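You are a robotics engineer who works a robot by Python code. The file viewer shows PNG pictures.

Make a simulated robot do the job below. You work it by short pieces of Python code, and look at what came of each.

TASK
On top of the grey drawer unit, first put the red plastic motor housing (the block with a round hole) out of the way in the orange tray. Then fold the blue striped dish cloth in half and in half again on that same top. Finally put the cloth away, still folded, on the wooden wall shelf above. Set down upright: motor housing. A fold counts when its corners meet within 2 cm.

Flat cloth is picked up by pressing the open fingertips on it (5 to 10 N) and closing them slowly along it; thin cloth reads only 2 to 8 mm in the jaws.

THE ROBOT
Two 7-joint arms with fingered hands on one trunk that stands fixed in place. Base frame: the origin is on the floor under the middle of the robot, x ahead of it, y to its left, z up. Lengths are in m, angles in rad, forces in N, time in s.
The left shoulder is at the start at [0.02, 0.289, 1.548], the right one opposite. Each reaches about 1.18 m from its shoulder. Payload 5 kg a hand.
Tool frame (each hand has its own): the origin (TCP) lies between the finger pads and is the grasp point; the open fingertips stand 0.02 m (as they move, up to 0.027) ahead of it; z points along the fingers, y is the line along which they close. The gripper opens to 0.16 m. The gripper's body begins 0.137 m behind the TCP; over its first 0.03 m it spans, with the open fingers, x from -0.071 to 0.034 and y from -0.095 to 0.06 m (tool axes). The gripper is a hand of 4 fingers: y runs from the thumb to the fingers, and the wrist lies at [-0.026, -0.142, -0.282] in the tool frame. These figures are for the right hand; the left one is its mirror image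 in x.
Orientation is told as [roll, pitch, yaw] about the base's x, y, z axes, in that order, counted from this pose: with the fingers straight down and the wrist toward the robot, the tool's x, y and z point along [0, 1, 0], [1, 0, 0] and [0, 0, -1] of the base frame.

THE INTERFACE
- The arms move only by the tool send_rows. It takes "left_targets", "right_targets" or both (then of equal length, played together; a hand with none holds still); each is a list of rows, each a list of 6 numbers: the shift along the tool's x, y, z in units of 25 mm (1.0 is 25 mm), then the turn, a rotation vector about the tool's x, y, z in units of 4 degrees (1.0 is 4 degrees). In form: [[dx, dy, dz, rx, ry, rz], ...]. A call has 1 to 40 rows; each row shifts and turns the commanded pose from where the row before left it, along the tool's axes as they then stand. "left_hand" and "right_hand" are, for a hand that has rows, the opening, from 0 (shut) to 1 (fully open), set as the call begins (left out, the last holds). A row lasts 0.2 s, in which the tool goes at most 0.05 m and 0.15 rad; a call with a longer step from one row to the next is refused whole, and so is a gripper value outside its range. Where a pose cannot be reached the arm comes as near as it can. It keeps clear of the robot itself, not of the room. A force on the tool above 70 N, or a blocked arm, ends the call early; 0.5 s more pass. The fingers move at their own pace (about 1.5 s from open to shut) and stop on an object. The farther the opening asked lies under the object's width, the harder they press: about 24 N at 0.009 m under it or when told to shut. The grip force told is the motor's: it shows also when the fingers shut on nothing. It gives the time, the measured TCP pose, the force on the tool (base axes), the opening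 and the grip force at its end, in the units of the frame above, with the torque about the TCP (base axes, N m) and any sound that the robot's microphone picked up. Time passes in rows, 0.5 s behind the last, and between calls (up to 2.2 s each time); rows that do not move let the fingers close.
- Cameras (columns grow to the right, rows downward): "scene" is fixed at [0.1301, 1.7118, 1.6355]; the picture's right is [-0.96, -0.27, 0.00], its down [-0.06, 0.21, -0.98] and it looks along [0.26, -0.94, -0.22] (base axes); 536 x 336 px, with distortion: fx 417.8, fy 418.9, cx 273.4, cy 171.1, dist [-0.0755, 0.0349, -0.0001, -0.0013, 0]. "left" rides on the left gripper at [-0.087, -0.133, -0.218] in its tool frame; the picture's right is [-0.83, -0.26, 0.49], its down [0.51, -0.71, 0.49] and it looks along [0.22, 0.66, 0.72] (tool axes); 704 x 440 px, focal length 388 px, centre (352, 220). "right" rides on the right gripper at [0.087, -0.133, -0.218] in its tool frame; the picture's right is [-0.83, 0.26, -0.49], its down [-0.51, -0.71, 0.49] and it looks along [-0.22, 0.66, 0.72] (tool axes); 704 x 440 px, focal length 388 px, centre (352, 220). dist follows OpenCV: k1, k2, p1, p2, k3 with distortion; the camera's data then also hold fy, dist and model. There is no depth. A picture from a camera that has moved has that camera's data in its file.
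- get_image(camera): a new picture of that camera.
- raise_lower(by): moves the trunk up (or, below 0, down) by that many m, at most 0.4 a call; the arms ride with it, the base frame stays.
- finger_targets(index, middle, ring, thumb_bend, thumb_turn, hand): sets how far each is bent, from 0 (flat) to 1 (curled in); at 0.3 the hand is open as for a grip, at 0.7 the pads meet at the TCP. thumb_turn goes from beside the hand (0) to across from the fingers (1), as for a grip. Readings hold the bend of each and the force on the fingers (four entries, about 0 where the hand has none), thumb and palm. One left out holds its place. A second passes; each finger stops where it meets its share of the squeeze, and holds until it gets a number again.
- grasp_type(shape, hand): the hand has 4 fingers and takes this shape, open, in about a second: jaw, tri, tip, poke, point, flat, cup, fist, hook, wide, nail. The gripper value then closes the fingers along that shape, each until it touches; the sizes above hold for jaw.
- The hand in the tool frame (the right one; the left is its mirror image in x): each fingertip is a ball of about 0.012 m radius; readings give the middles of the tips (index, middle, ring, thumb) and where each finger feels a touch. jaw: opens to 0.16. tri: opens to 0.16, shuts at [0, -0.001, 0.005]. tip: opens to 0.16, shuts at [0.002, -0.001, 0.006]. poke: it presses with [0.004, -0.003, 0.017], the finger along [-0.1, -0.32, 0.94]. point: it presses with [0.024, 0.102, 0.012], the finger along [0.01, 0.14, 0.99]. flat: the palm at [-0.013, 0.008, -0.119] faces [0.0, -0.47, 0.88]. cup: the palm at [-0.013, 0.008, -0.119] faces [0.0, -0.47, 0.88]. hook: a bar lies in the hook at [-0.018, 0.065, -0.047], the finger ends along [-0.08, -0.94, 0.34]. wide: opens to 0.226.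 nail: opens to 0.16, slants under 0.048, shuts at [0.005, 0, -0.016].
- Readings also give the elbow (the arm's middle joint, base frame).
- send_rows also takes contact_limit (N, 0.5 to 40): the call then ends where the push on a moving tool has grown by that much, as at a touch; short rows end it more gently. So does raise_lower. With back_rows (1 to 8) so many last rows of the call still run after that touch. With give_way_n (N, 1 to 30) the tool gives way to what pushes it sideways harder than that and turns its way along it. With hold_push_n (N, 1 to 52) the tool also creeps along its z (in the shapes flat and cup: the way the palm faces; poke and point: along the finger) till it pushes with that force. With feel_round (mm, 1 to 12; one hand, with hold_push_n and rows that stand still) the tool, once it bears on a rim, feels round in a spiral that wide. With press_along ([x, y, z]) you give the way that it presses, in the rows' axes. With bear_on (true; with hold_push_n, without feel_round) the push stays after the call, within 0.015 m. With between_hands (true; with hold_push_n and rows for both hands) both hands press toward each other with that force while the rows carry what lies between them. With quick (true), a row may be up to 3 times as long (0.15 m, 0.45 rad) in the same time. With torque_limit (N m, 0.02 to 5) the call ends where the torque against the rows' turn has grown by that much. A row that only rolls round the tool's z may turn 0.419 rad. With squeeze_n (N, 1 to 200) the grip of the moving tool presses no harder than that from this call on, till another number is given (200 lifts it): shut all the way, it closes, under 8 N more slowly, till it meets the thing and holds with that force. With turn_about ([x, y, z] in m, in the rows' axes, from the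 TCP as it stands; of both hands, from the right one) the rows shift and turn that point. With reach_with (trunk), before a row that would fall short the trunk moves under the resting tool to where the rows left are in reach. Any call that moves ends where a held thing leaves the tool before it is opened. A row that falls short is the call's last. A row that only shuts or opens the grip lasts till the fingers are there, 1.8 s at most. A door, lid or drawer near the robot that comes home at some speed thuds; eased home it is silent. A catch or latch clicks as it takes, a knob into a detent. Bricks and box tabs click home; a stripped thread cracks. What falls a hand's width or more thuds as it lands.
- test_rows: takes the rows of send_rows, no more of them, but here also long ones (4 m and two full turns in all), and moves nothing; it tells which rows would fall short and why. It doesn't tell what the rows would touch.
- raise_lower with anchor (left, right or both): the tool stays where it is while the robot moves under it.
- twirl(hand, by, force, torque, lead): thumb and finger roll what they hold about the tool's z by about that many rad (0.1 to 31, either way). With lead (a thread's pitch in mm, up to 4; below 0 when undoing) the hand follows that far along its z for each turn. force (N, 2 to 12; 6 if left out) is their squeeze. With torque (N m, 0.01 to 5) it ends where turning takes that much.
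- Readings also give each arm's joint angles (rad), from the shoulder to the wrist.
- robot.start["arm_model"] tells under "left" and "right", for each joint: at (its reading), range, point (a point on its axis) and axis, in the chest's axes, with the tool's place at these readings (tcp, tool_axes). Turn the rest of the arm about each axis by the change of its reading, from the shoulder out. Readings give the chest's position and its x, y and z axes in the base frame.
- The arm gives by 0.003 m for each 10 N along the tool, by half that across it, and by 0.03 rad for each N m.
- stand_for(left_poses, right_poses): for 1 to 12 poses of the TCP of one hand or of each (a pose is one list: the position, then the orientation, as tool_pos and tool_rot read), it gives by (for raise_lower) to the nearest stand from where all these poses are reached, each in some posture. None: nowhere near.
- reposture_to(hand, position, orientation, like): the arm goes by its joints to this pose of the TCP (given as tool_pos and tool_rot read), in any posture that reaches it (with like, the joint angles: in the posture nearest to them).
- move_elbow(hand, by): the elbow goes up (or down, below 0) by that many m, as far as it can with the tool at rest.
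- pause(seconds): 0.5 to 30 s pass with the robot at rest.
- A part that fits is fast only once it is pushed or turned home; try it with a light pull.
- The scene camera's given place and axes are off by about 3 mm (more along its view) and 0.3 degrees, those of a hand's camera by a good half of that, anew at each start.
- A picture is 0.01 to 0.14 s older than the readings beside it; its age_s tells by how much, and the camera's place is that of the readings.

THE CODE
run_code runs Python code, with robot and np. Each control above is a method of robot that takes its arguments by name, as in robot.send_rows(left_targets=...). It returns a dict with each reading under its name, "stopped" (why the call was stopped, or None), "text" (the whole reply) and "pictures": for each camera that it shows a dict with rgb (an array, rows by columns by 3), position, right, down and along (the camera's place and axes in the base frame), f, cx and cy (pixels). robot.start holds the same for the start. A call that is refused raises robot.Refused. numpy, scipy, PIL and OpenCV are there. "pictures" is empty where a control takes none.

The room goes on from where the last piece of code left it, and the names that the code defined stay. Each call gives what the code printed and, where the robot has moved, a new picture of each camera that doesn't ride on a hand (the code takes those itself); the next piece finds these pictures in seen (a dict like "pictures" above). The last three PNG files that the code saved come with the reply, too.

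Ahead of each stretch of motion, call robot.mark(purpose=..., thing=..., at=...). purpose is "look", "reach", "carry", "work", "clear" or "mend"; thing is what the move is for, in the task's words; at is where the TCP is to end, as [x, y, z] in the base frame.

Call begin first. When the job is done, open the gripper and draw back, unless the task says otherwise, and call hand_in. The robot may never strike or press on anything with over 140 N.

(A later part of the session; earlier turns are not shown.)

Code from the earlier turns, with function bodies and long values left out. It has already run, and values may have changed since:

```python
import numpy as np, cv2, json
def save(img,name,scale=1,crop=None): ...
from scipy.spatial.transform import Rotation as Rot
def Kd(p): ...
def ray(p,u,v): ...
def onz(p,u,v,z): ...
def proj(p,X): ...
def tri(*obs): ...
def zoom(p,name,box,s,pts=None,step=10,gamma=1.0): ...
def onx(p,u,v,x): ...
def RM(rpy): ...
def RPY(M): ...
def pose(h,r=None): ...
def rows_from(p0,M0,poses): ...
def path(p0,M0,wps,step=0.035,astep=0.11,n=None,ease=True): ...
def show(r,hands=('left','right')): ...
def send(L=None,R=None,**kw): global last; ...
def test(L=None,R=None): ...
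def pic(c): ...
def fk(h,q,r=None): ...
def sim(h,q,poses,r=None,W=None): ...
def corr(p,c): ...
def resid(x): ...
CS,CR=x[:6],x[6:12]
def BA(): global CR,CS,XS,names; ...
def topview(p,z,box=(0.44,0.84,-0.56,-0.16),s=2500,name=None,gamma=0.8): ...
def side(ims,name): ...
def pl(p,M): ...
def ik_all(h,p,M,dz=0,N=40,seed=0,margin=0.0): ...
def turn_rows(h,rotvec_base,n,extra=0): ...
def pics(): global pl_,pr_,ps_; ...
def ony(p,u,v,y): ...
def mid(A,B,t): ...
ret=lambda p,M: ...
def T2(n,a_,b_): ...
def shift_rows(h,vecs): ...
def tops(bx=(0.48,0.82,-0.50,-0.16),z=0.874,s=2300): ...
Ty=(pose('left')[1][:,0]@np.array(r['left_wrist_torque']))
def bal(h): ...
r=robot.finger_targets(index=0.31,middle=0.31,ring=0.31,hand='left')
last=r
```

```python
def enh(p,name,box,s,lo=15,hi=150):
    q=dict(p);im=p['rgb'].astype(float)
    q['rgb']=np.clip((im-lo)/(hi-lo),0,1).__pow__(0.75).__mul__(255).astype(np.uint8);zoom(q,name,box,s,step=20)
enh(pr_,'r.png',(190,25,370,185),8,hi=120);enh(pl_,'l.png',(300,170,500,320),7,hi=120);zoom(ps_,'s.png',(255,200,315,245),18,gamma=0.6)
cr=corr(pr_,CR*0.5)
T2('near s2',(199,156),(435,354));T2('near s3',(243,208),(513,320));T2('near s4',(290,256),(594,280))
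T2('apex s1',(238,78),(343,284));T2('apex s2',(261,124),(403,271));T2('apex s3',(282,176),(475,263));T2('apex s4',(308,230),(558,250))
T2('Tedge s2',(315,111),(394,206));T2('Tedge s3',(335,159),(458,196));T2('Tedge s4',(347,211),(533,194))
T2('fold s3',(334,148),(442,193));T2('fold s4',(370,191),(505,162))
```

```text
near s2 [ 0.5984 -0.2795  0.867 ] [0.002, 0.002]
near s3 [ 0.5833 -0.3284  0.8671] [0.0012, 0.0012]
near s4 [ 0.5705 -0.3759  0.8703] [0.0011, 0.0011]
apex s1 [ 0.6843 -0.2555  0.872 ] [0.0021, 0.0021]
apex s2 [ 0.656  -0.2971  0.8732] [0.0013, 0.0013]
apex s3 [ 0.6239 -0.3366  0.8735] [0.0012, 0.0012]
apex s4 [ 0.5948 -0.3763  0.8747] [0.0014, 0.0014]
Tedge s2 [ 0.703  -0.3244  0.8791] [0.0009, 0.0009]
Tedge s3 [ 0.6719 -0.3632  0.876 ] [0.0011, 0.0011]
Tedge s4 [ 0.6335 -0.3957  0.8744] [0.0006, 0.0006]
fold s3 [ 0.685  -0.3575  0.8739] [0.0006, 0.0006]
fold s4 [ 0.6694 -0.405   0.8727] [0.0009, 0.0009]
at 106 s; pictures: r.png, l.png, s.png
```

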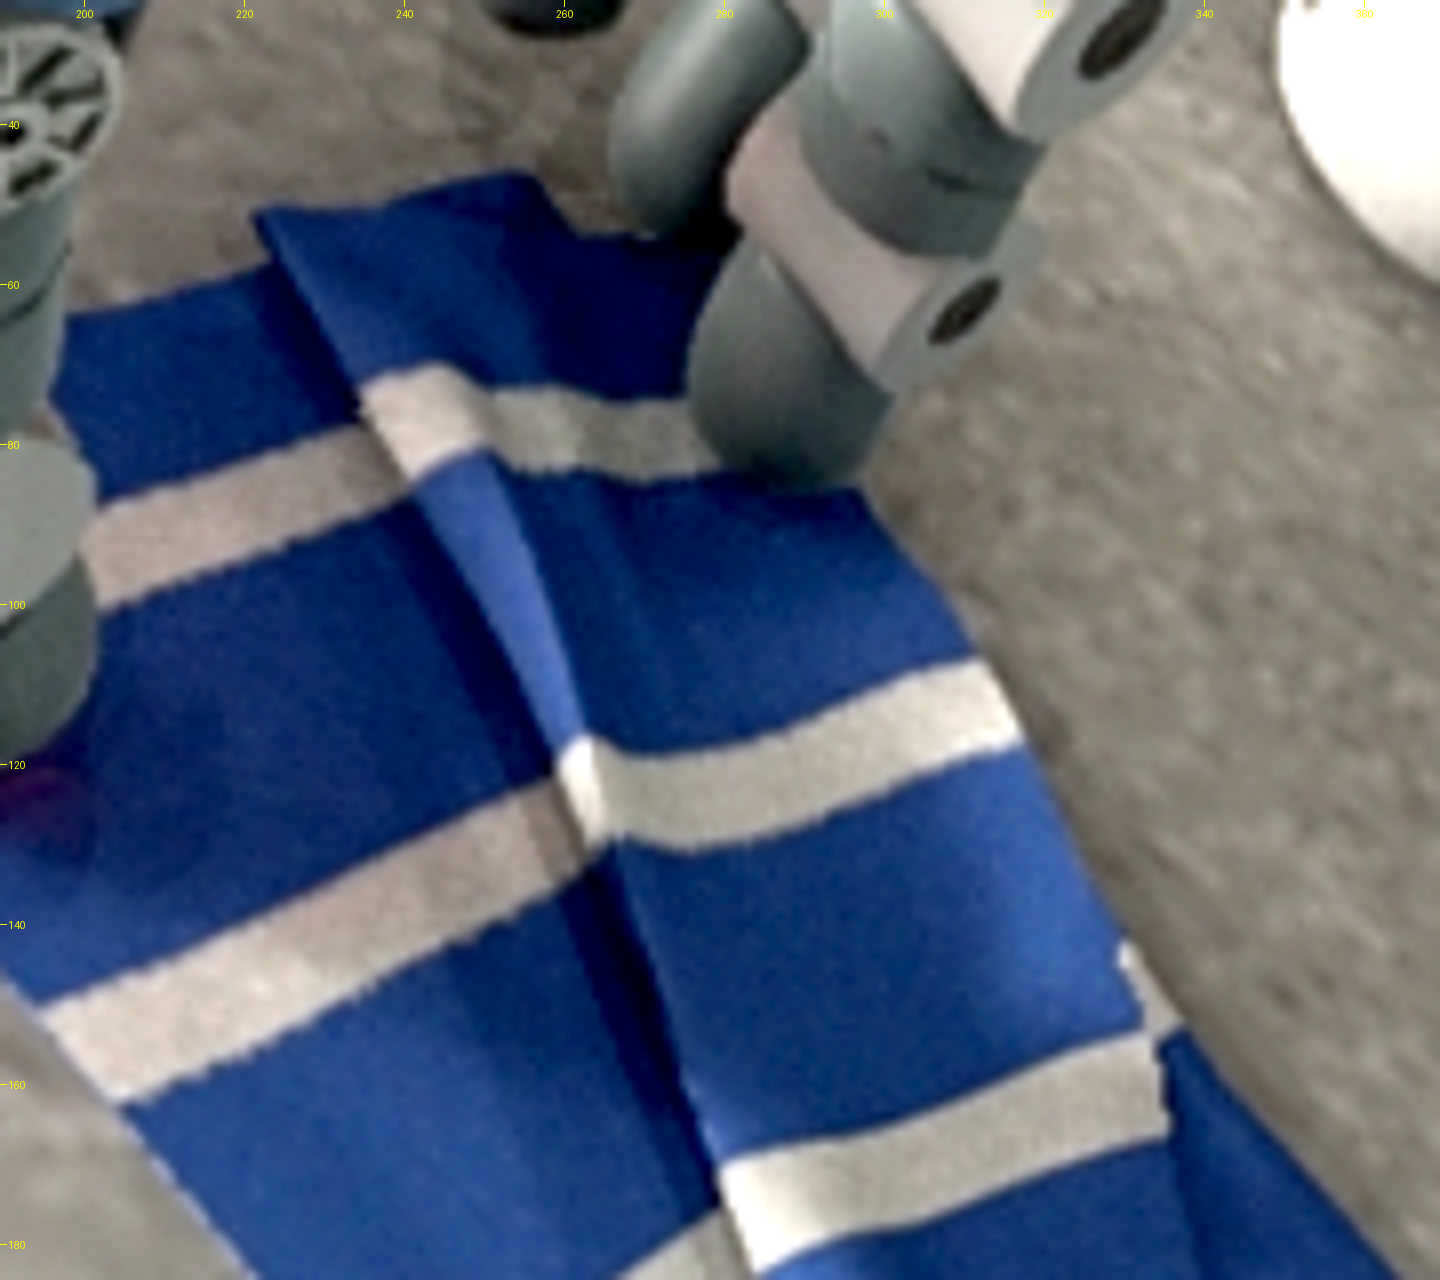

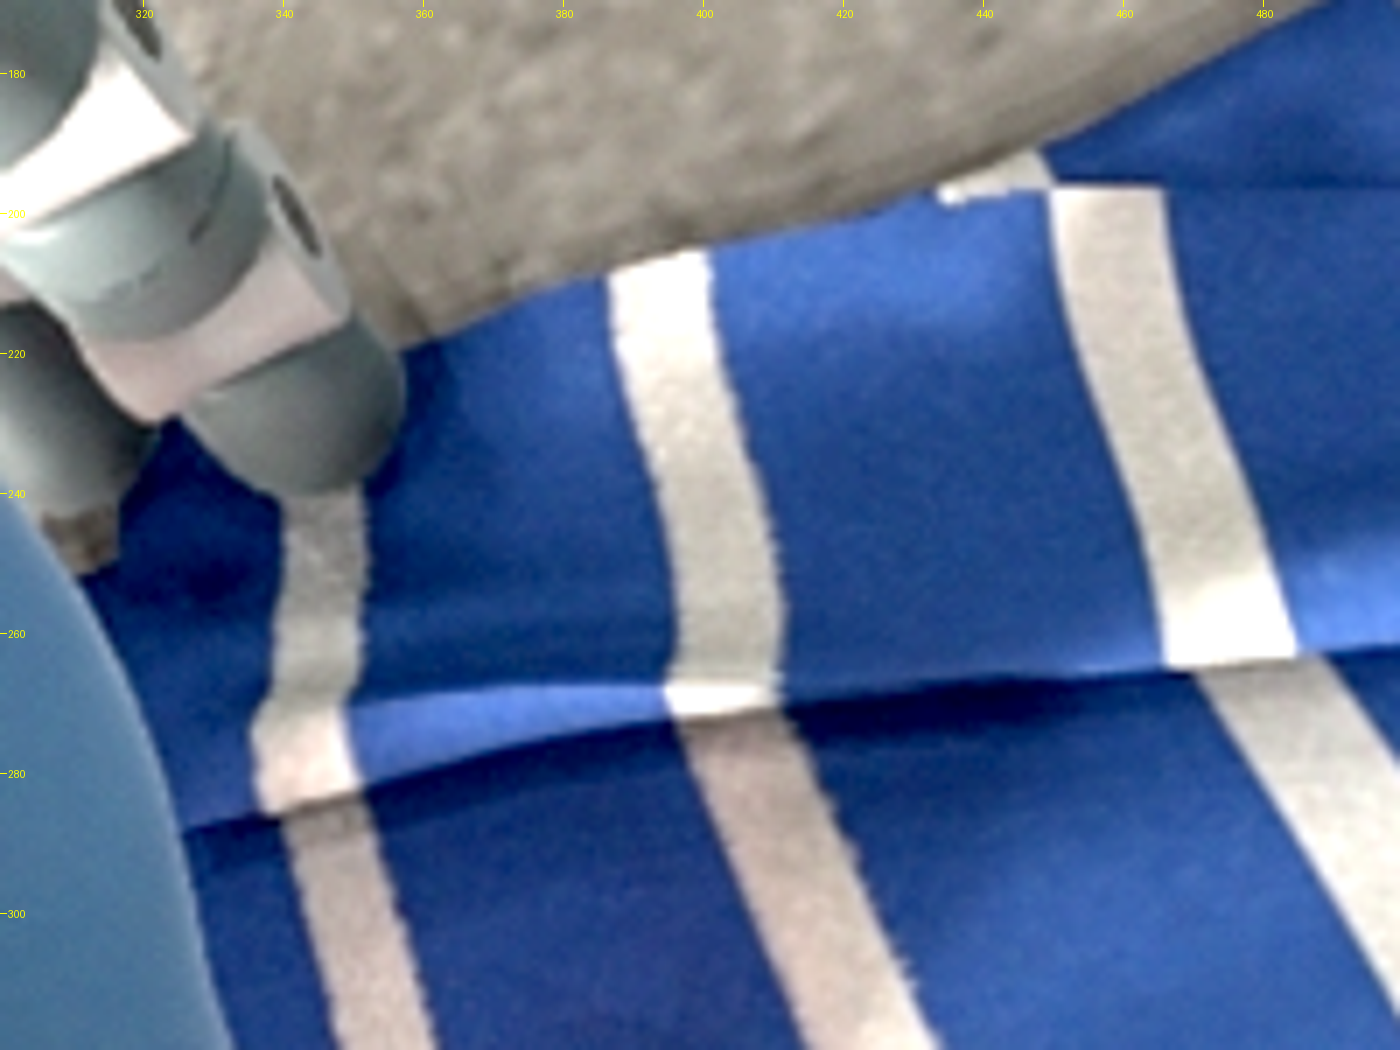

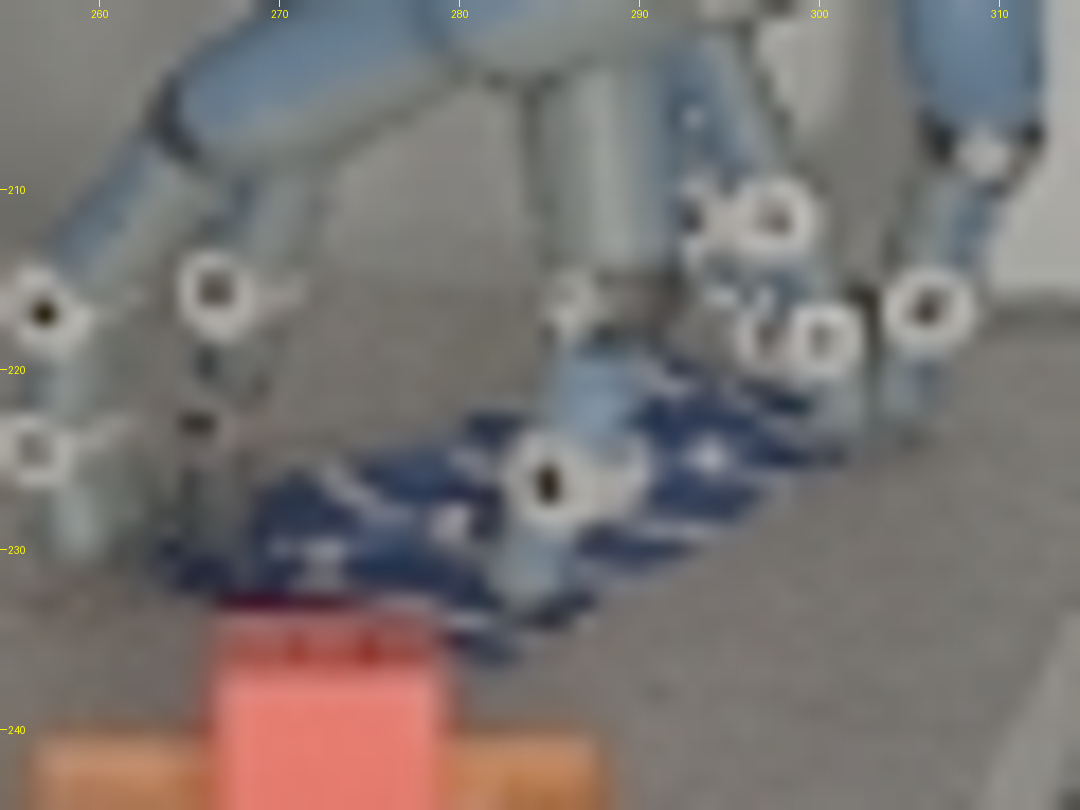

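```python
robot.mark(purpose='mend',thing='blue striped dish cloth',at=[0.70,-0.20,0.90])
tip=last['left_fingertips'][0]
r=robot.send_rows(left_targets=turn_rows('left',pose('left')[1][:,0]*0.115,4,2),hold_push_n=4,turn_about=[float(x) for x in tip]);last=r;show(r,['left']);print(r['left_fingertips'],r['left_bend'])
r=robot.send_rows(left_targets=shift_rows('left',[(0.003,0.001,0),(0.006,0.0015,0),(0.008,0.002,0),(0.008,0.003,0),(0.007,0.004,0),(0.005,0.005,0),(0.003,0.004,0)]),hold_push_n=4);last=r;show(r);print(r['left_fingertips'])
pics();zoom(pl_,'l.png',(280,100,704,440),3,gamma=0.6,step=20);zoom(pr_,'r.png',(60,0,404,300),4,gamma=0.6,step=20);tops()
```

```text
t 107.2 stopped: stopped in row 4 (left hand): the held thing left the tool; the commanded pose is now the measured one
left pos [0.65, -0.2569, 0.8938] rot [0.005, 0.036, -0.247] F [-0.4, 0.3, 1.0] T [-0.02, -0.14, -0.03] w 0.109 grip 0.1 ff [0.0, 0.9, 0.1, 0.1, 0.0, 0.0] elbow [0.4457, 0.1468, 1.4102]
  > left joints allow a turn about the tool's z of: [0.698, -0.698]
  > stopped in row 4 (left hand): the held thing left the tool; the commanded pose is now the measured one
[[-0.0115, 0.0887, 0.0058], [0.0193, 0.0909, 0.0066], [0.0478, 0.0905, -0.0004], [0.0005, -0.0341, 0.0053]] [0.32, 0.31, 0.31, 0.47, 1.0]
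t 109.2 stopped: None
left pos [0.6922, -0.2346, 0.8939] rot [0.004, 0.029, -0.243] F [0.7, 1.1, 5.1] T [-0.05, -0.43, 0.09] w 0.1098 grip 2.3 ff [0.0, 4.6, 0.0, 0.0, 0.0, 0.0] elbow [0.4488, 0.1596, 1.4071]
right pos [0.5593, -0.4262, 0.8907] rot [0.0, 0.053, 0.106] F [-0.8, 0.4, 0.3] T [-0.01, -0.03, -0.02] w 0.0 grip 23.6 ff [0.0, 0.0, 0.1, 0.0, 0.0, 0.0] elbow [0.401, -0.4001, 1.5965]
  > left joints allow a turn about the tool's z of: [0.524, -0.698]
[[-0.0114, 0.0904, 0.0064], [0.0169, 0.0884, 0.0068], [0.0478, 0.0905, -0.0004], [0.0005, -0.0341, 0.0053]]
at 109 s; pictures: scene, l.png, r.png, t.png
```

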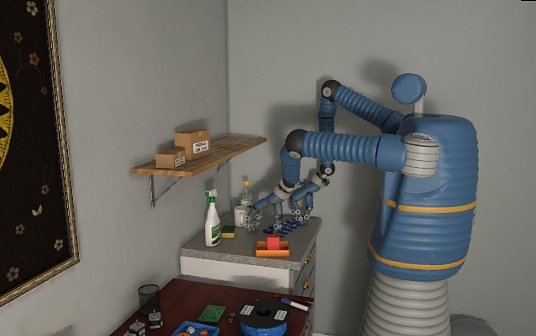

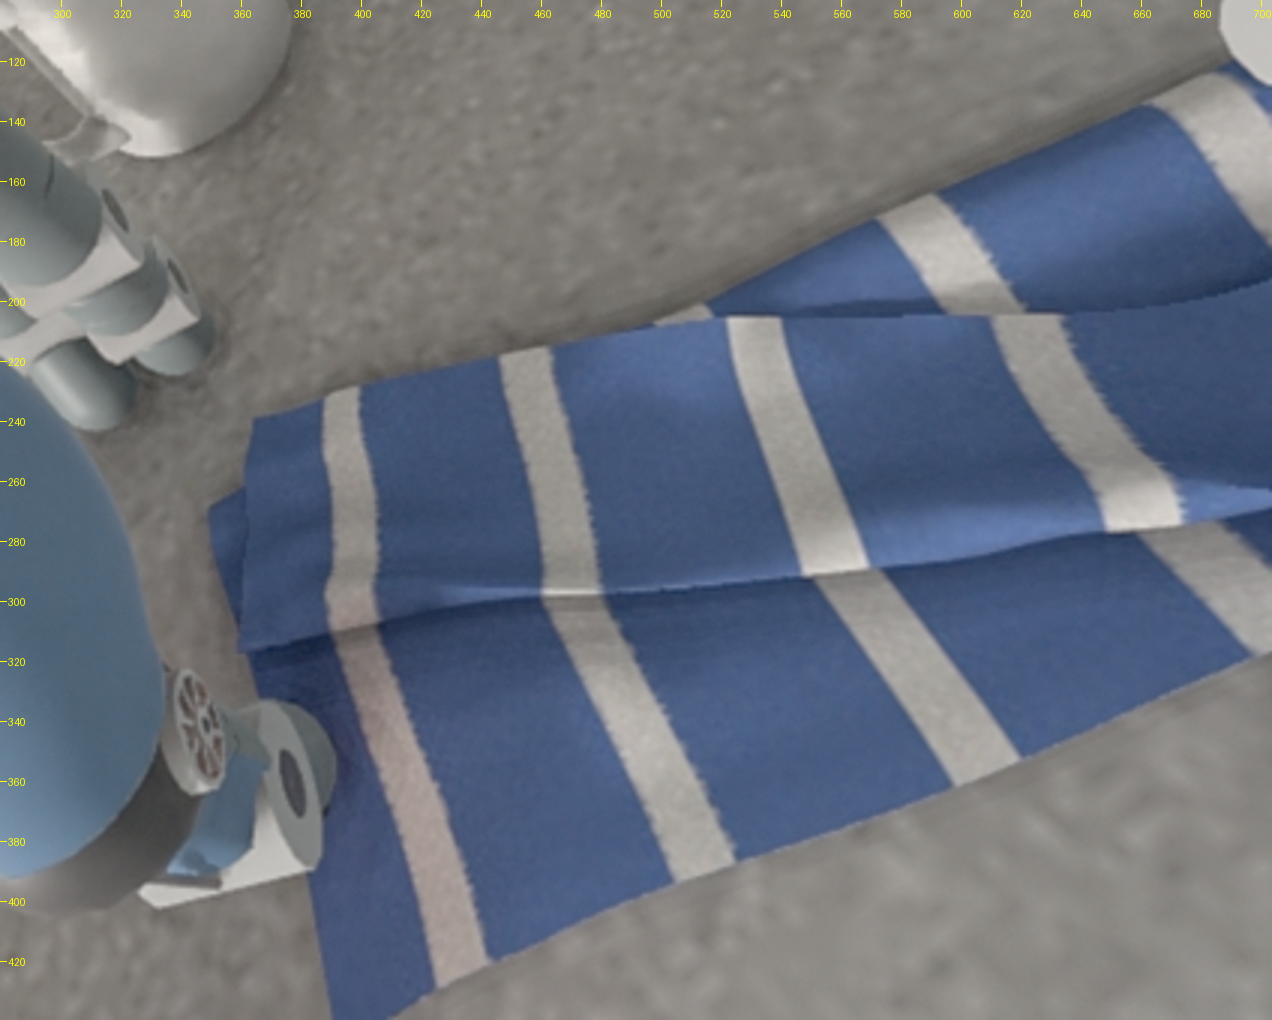

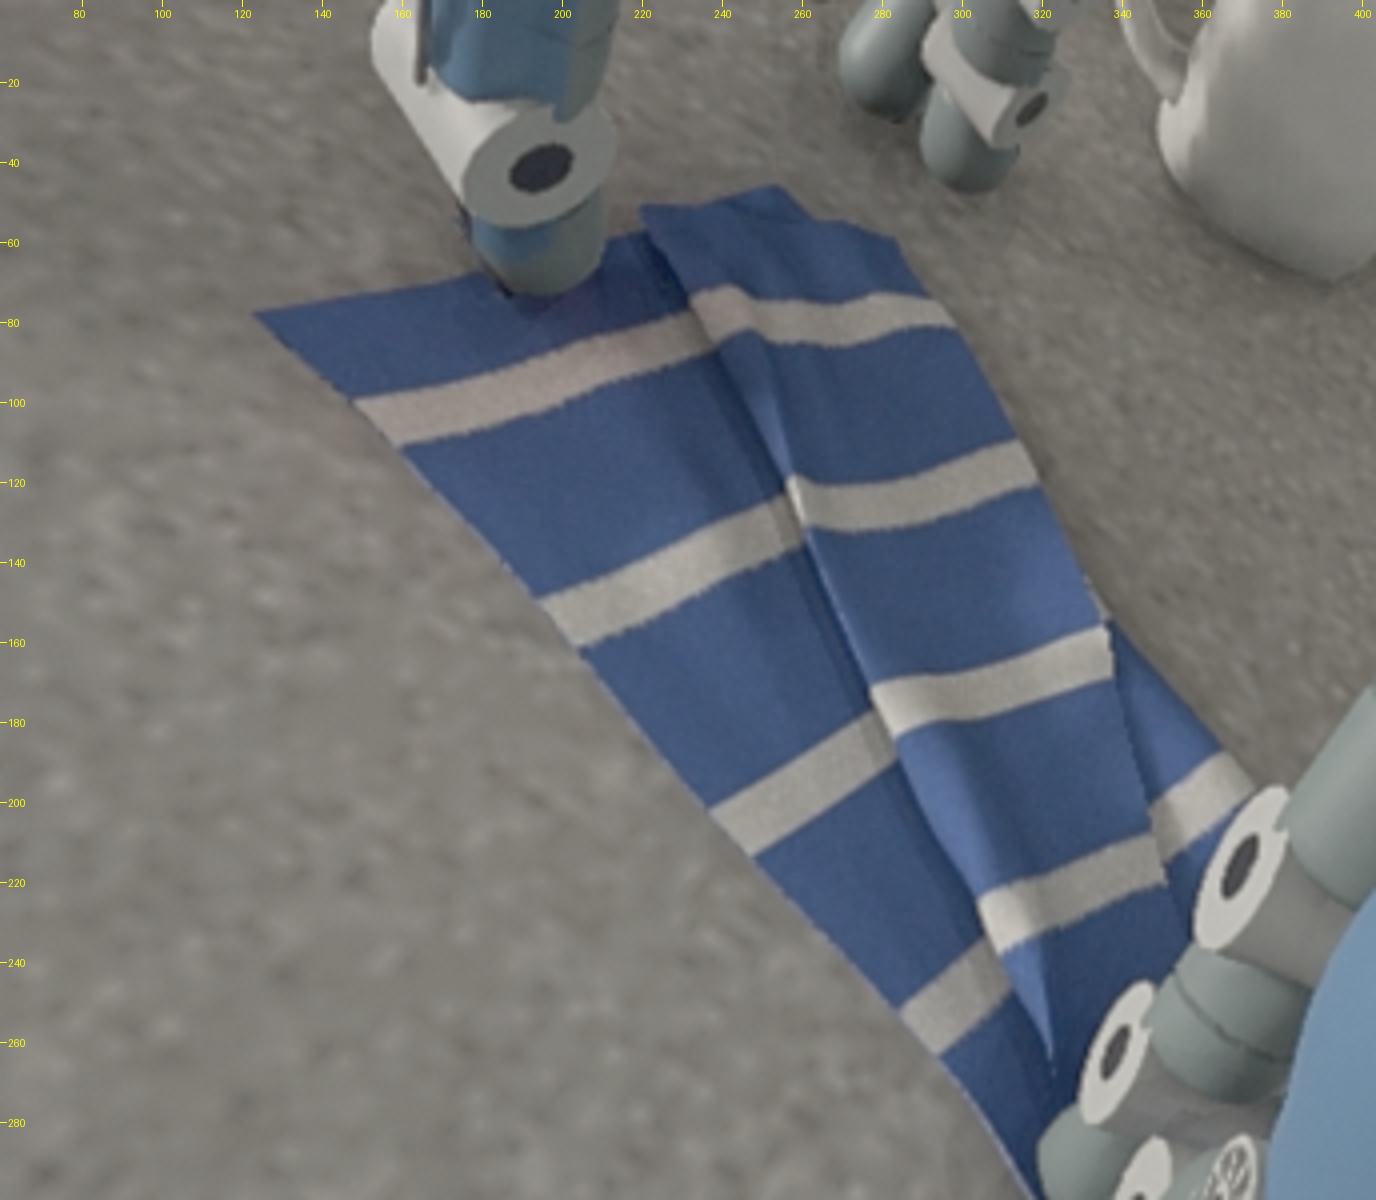

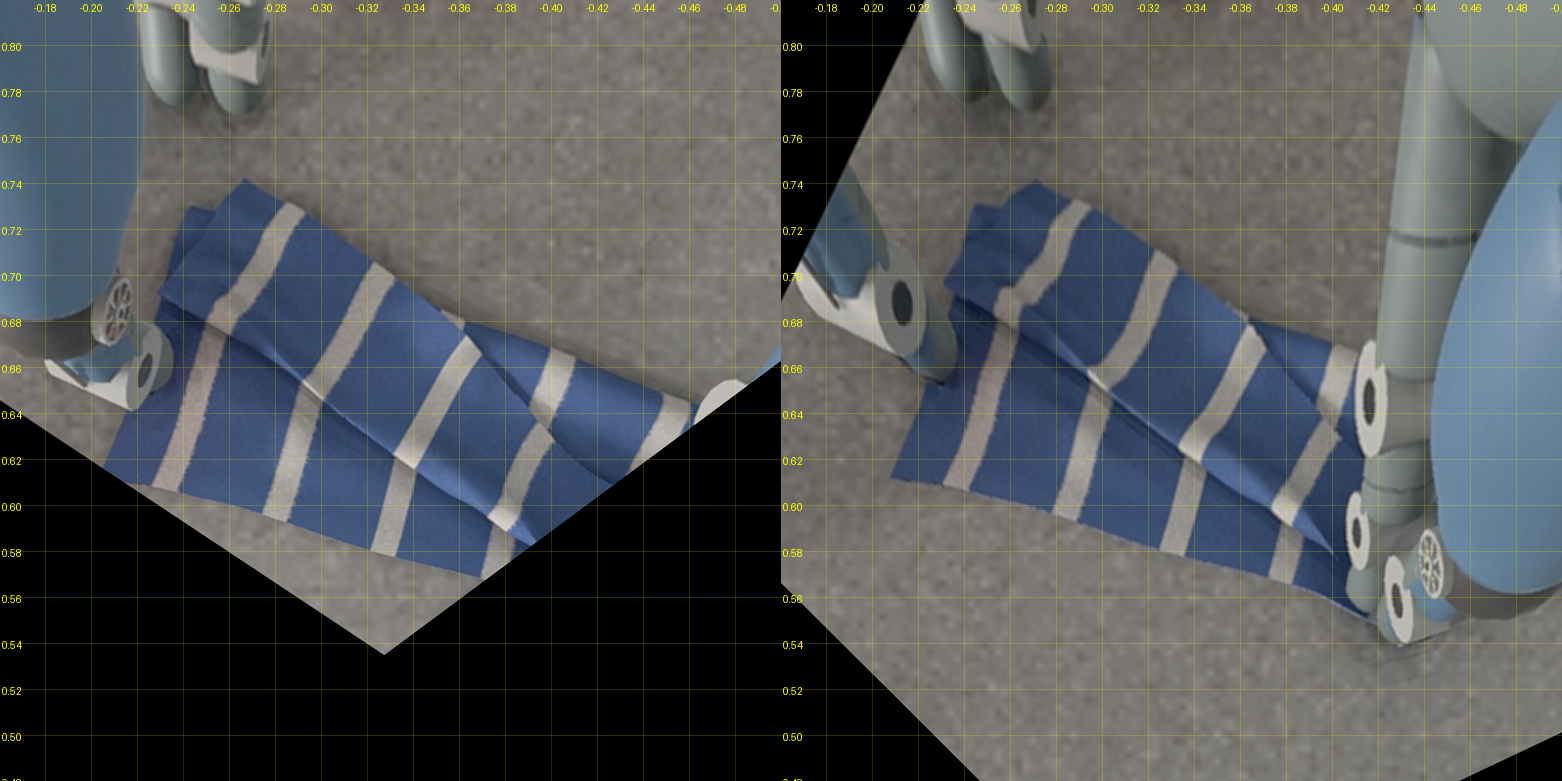

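```python
pL0,ML0=pose('left')
ML=Rot.from_euler('z',np.radians(-18)).as_matrix()@RM([0.05,np.radians(12),0])
itip=np.array([-0.0105,0.036,0.006]);tg=np.array([0.7315,-0.2725,0.8905]);gL=tg-ML@itip
robot.mark(purpose='mend',thing='blue striped dish cloth',at=list(gL))
wp=[(pL0+[0,0,0.014],mid(ML0,ML,0.25)),(gL+[0.002,0.004,0.018],ML),(gL,ML)]
r=send(L=path(pL0,ML0,wp,n=8),left_hand=0.3)
if r['stopped']: r=send(L=path(*pose('left'),wp[1:],n=5))
p,M=pose('left');print(np.array(last['left_fingertips'])@M.T+p)
pics();zoom(pl_,'l.png',(280,180,480,360),6,gamma=0.6,step=20);zoom(pr_,'r.png',(160,0,360,160),6,gamma=0.6,step=20);tops(bx=(0.64,0.80,-0.36,-0.20),s=4500)
```

```text
t 111.4 stopped: None
left pos [0.7027, -0.2541, 0.9017] rot [0.053, 0.223, -0.316] F [0.4, 0.0, 0.8] T [0.02, -0.01, -0.04] w 0.0501 grip 12.2 ff [0.0, 0.0, 0.1, 0.0, 0.1, 0.0] elbow [0.4333, 0.1174, 1.3764]
  > left joints allow a turn about the tool's z of: [0.873, -0.349]
[[ 0.7301 -0.2738  0.887 ]
 [ 0.7409 -0.2465  0.8891]
 [ 0.7522 -0.2195  0.896 ]
 [ 0.6665 -0.2432  0.9059]]
at 111 s; pictures: scene, l.png, r.png, t.png
```

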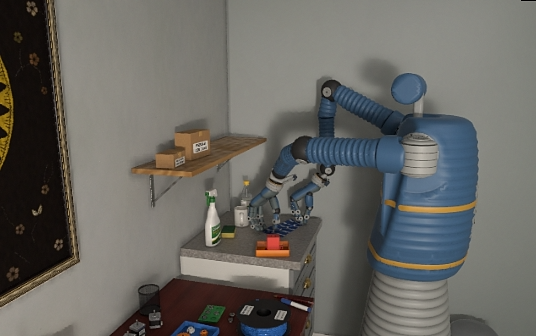

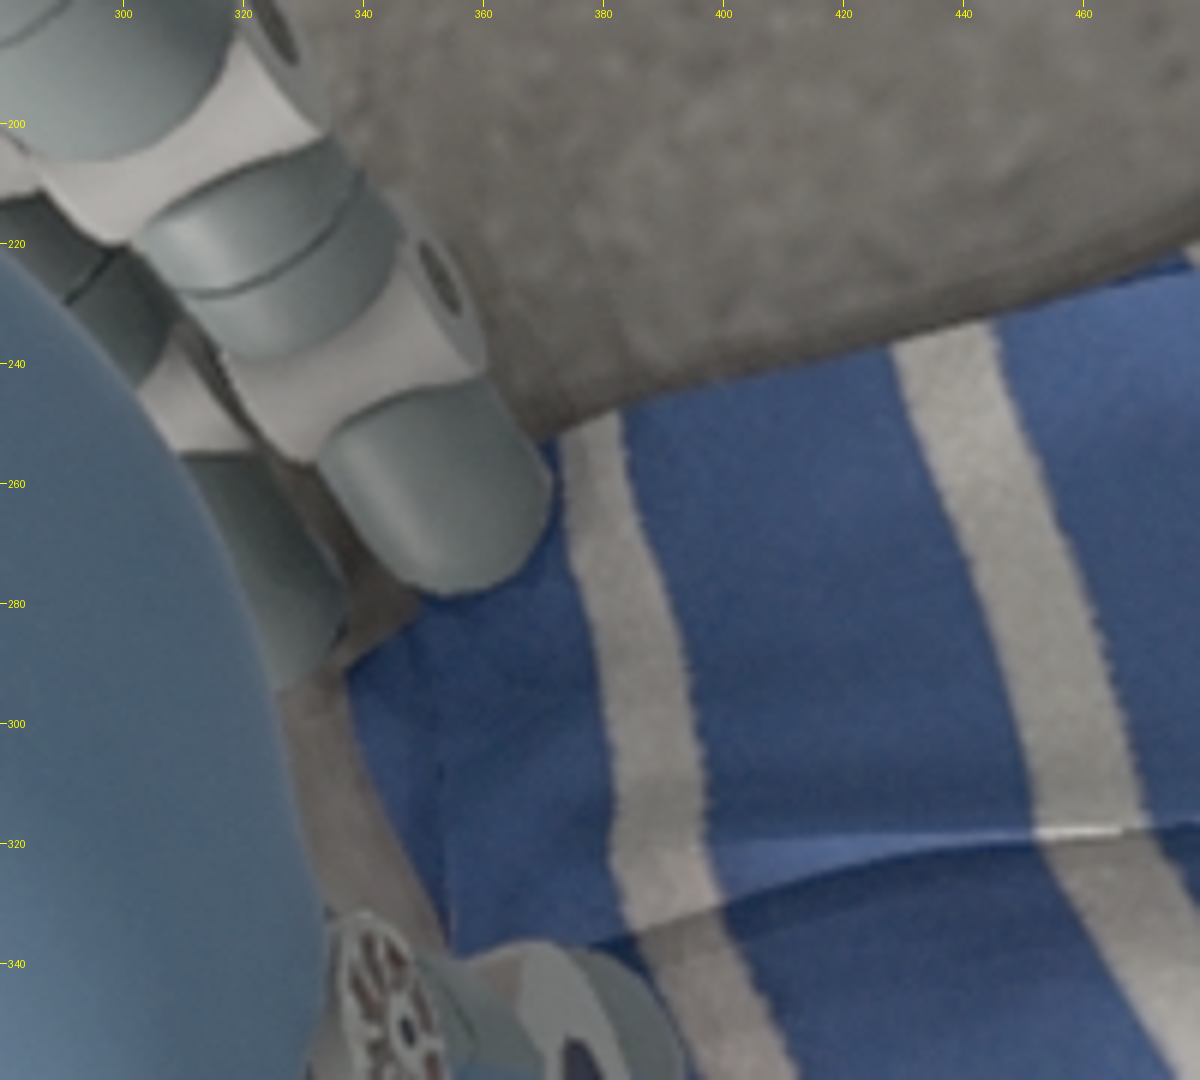

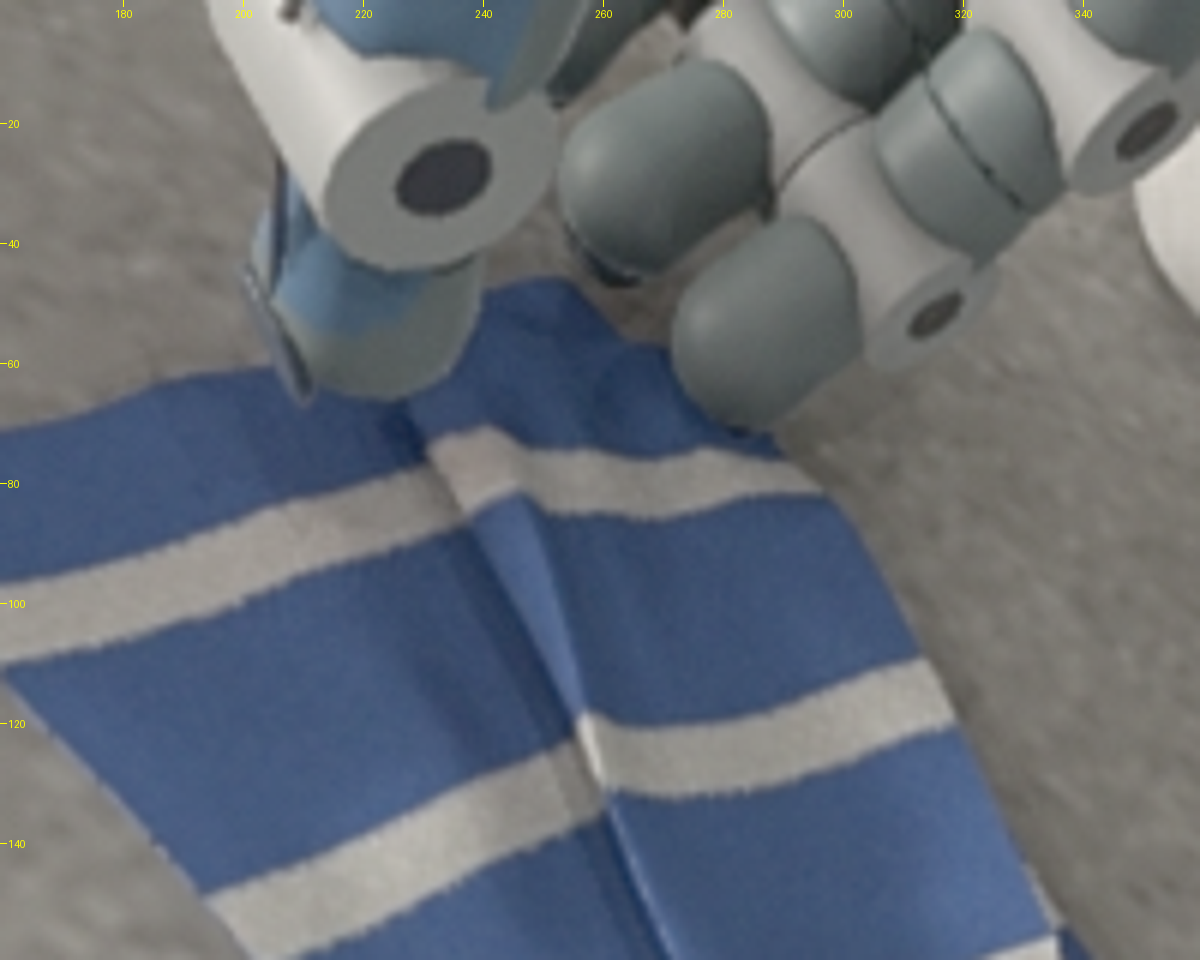

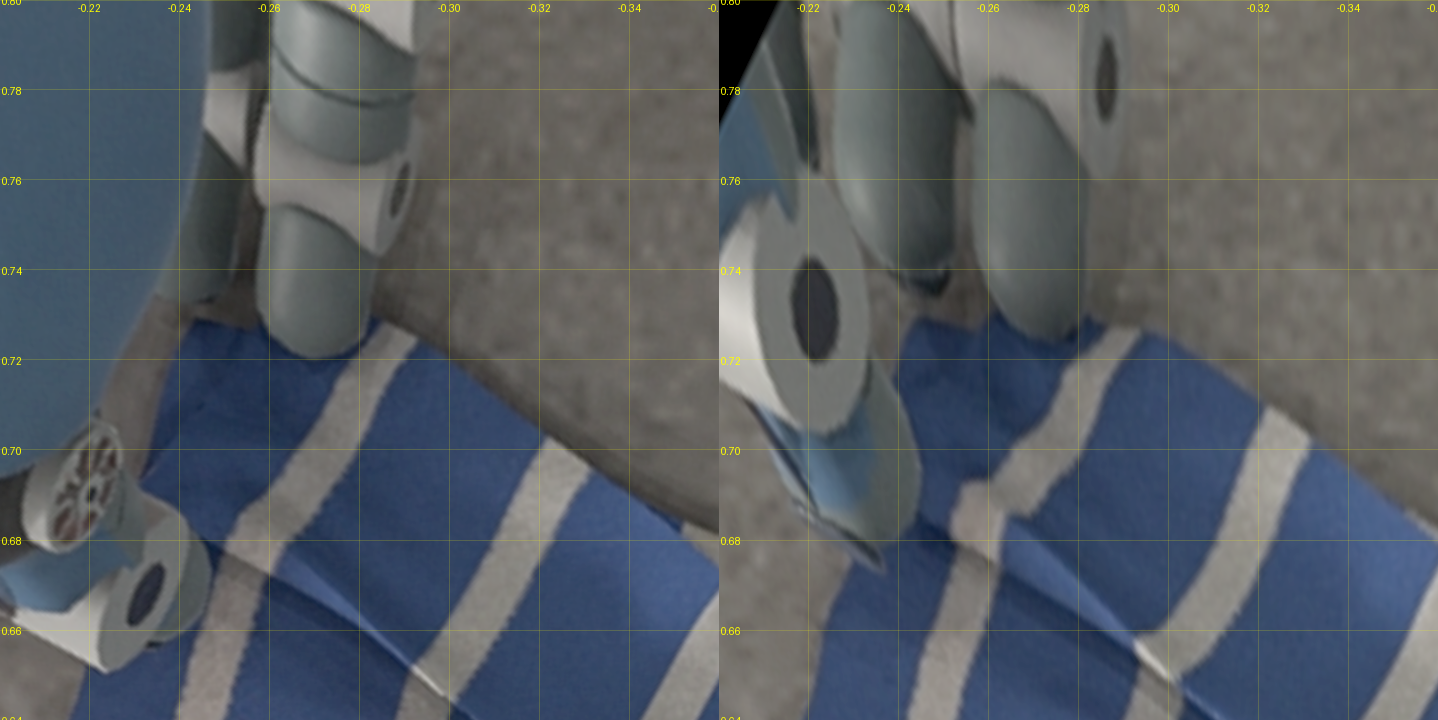

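```python
robot.mark(purpose='mend',thing='blue striped dish cloth',at=list(pose('left')[0]+[0.024,0.008,0]))
r=robot.send_rows(left_targets=[[0]*6]*4,right_targets=[[0]*6]*4,hold_push_n=5);last=r;show(r);print(r['left_fingertips'],r['left_bend'],r['left_joint angles'])
if not r['stopped']:
    r=robot.send_rows(left_targets=shift_rows('left',[(0.003,0.0005,0),(0.005,0.001,0),(0.006,0.002,0),(0.006,0.002,0),(0.004,0.002,0)]),hold_push_n=4);last=r;show(r);print(r['left_fingertips'])
pics();zoom(pl_,'l.png',(280,100,704,440),3,gamma=0.6,step=20);zoom(pr_,'r.png',(60,0,404,300),4,gamma=0.6,step=20);tops()
```

```text
t 112.5 stopped: None
left pos [0.7021, -0.2534, 0.9007] rot [0.05, 0.215, -0.313] F [0.1, -0.1, 6.2] T [-0.09, -0.18, 0.02] w 0.0485 grip 0.0 ff [0.5, 0.0, 0.1, 0.0, 0.1, 0.0] elbow [0.4318, 0.1167, 1.3754]
right pos [0.5593, -0.4263, 0.8902] rot [0.0, 0.053, 0.105] F [-0.4, -0.2, 5.9] T [0.04, 0.04, -0.05] w 0.0 grip 24.3 ff [0.0, 0.1, 0.0, 0.0, 0.0, 0.0] elbow [0.4063, -0.4032, 1.5945]
  > left joints allow a turn about the tool's z of: [0.873, -0.349]
  > right joints allow a turn about the tool's z of: [1.222, -3.491]
[[-0.01, 0.0352, 0.0056], [0.0195, 0.0364, 0.007], [0.0483, 0.0367, 0.0001], [-0.0003, -0.0379, 0.004]] [0.59, 0.58, 0.58, 0.57, 1.0] [1.571, -0.325, 1.004, 0.904, -1.642, -0.908, 1.045]
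t 114.0 stopped: None
left pos [0.7233, -0.2478, 0.8997] rot [0.045, 0.217, -0.321] F [-4.4, -1.0, 8.4] T [-0.21, -0.1, -0.1] w 0.0472 grip 0.1 ff [0.6, 0.0, 0.1, 0.1, 0.0, 0.1] elbow [0.4319, 0.116, 1.3659]
right pos [0.5612, -0.426, 0.8901] rot [0.001, 0.053, 0.106] F [2.0, 2.5, 4.3] T [0.08, -0.03, 0.02] w 0.0 grip 24.1 ff [0.0, 0.0, 0.0, 0.1, 0.0, 0.1] elbow [0.4038, -0.4019, 1.5932]
  > left joints allow a turn about the tool's z of: [0.698, -0.175]
[[-0.0113, 0.0342, 0.0058], [0.0195, 0.0364, 0.007], [0.0483, 0.0367, 0.0001], [-0.0003, -0.0379, 0.004]]
at 114 s; pictures: scene, l.png, r.png, t.png
```

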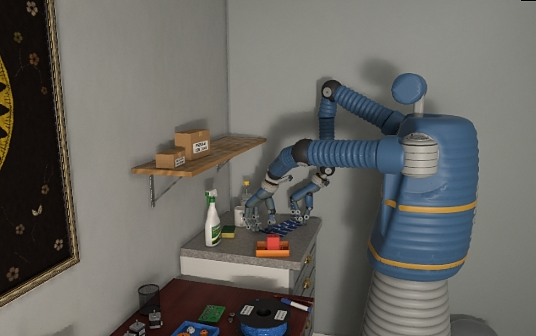

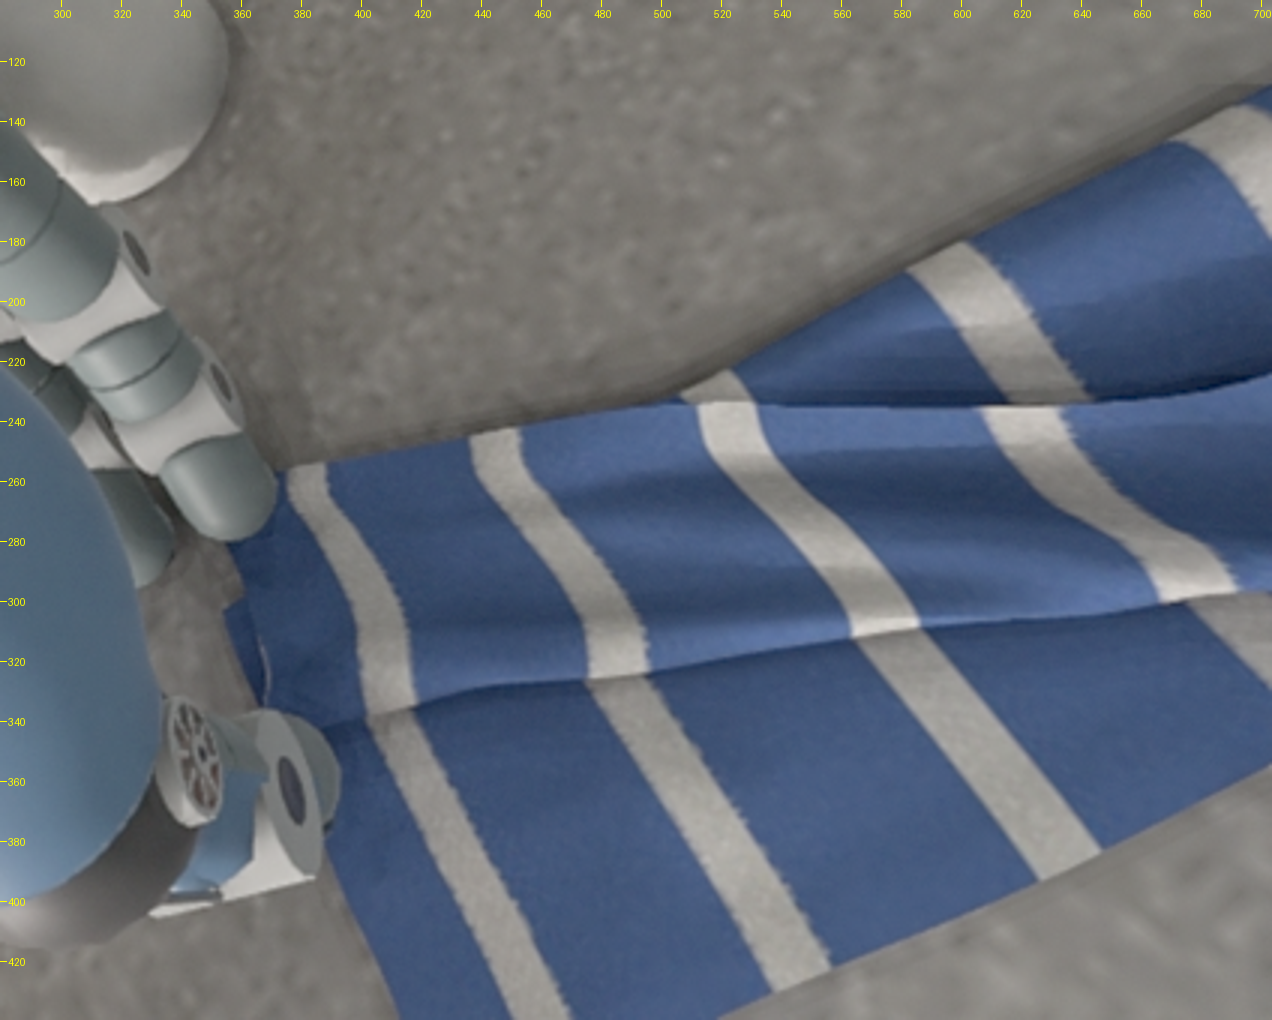

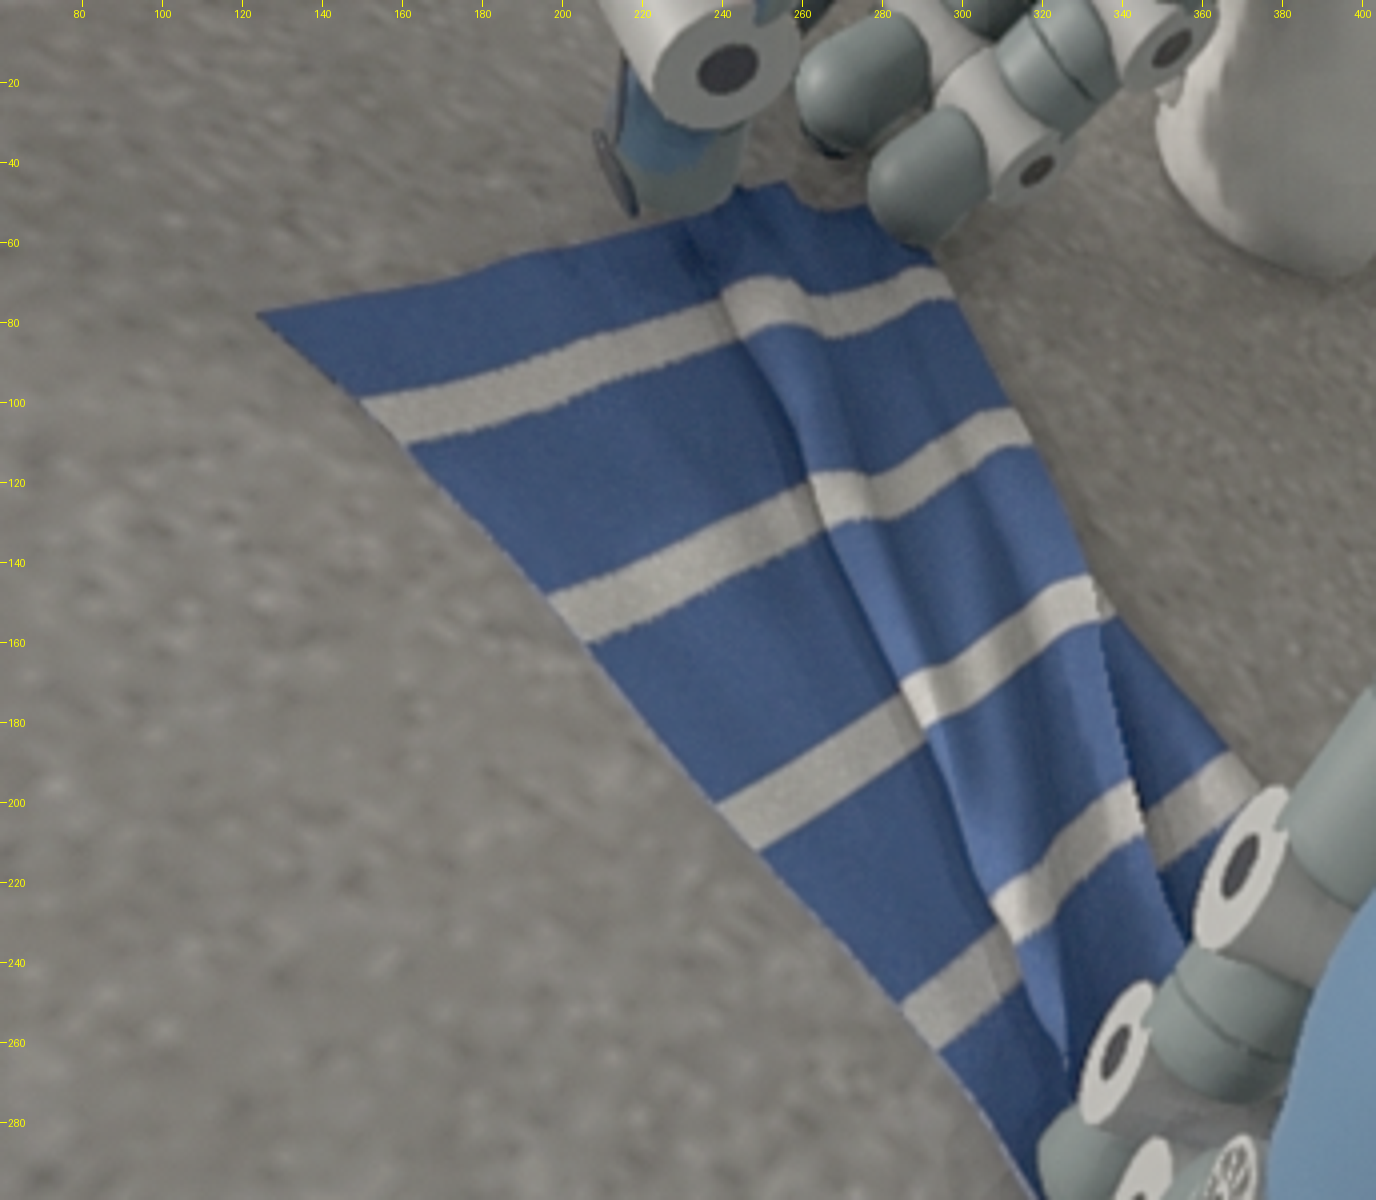

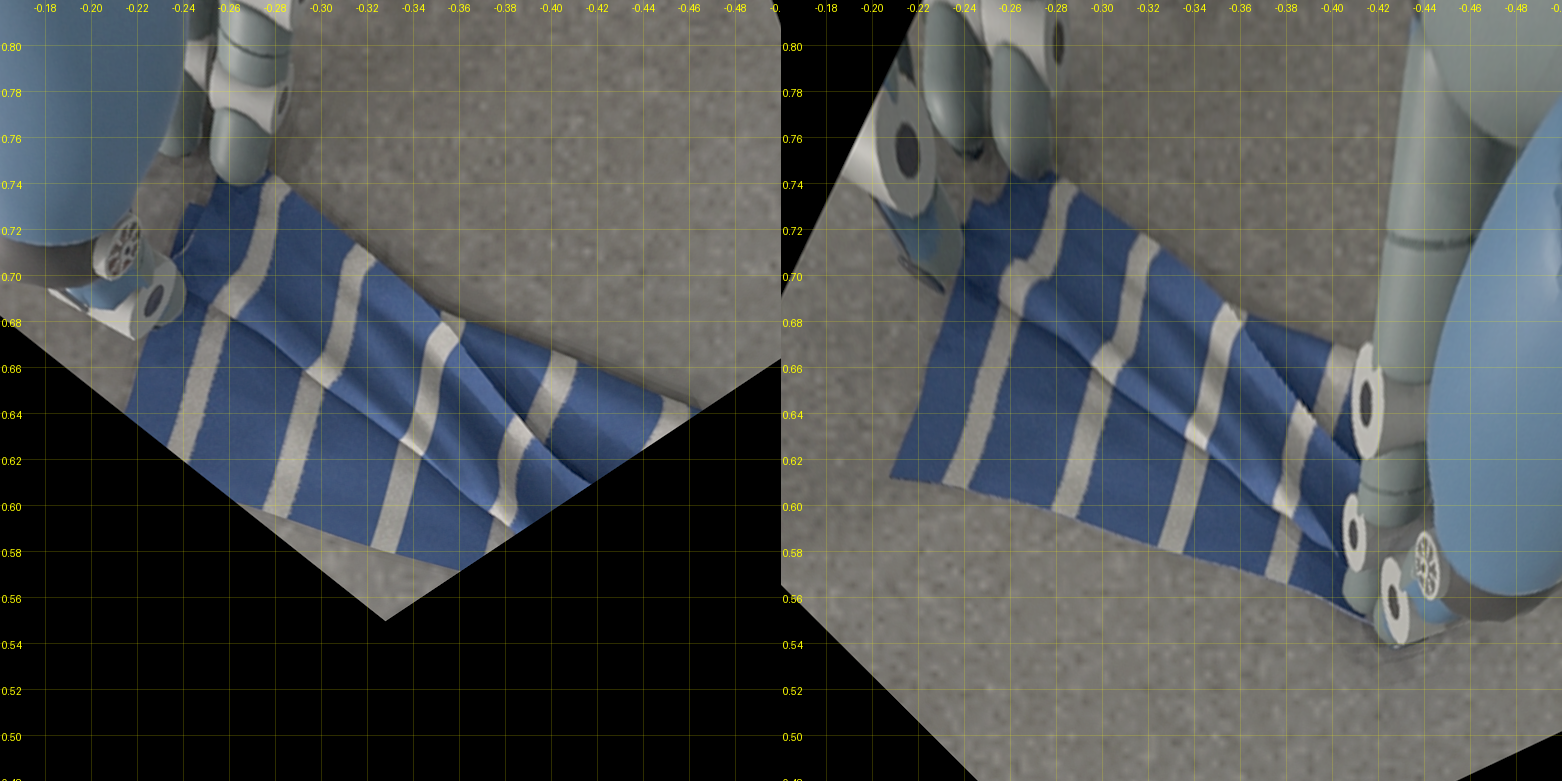

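```python
pR0,MR0=pose('right');gR=np.array([0.600,-0.322,0.8945])
PR=path(pR0,MR0,[(pR0+[-0.003,0.004,0.022],MR0),(gR+[-0.012,-0.015,0.02],MR0),(gR,MR0)],n=9)
test(R=PR)
robot.mark(purpose='mend',thing='blue striped dish cloth',at=list(gR))
r=send(R=PR)
if not r['stopped']:
    r=robot.send_rows(left_targets=[[0]*6]*5,right_targets=[[0]*6]*5,hold_push_n=5);last=r;show(r)
pics();tops()
```

```text
every row is in reach
right fingertips at the last pose, as now bent (base frame): [[0.6, -0.31, 0.887], [0.601, -0.342, 0.888], [0.608, -0.37, 0.893], [0.587, -0.325, 0.889]]
t 116.5 stopped: None
right pos [0.5991, -0.3217, 0.8921] rot [-0.001, 0.057, 0.106] F [-0.9, 0.2, 0.4] T [-0.01, -0.03, 0.01] w 0.0 grip 24.0 ff [0.0, 0.1, 0.0, 0.0, 0.0, 0.0] elbow [0.4193, -0.3031, 1.595]
  > right joints allow a turn about the tool's z of: [0.873, -0.524]
t 118.0 stopped: None
left pos [0.7257, -0.2456, 0.899] rot [0.048, 0.217, -0.317] F [1.2, -1.2, 4.4] T [-0.13, -0.13, 0.02] w 0.049 grip 0.0 ff [0.4, 0.0, 0.1, 0.0, 0.0, 0.0] elbow [0.4286, 0.1155, 1.3659]
right pos [0.5995, -0.3217, 0.8927] rot [0.004, 0.05, 0.107] F [-0.6, 0.3, 5.9] T [0.09, -0.04, 0.04] w 0.0 grip 23.6 ff [0.0, 0.0, 0.1, 0.0, 0.0, 0.0] elbow [0.4223, -0.306, 1.5938]
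  > left joints allow a turn about the tool's z of: [0.698, -0.175]
  > right joints allow a turn about the tool's z of: [0.873, -0.524]
at 120 s; pictures: scene, l.png, r.png, t.png
```

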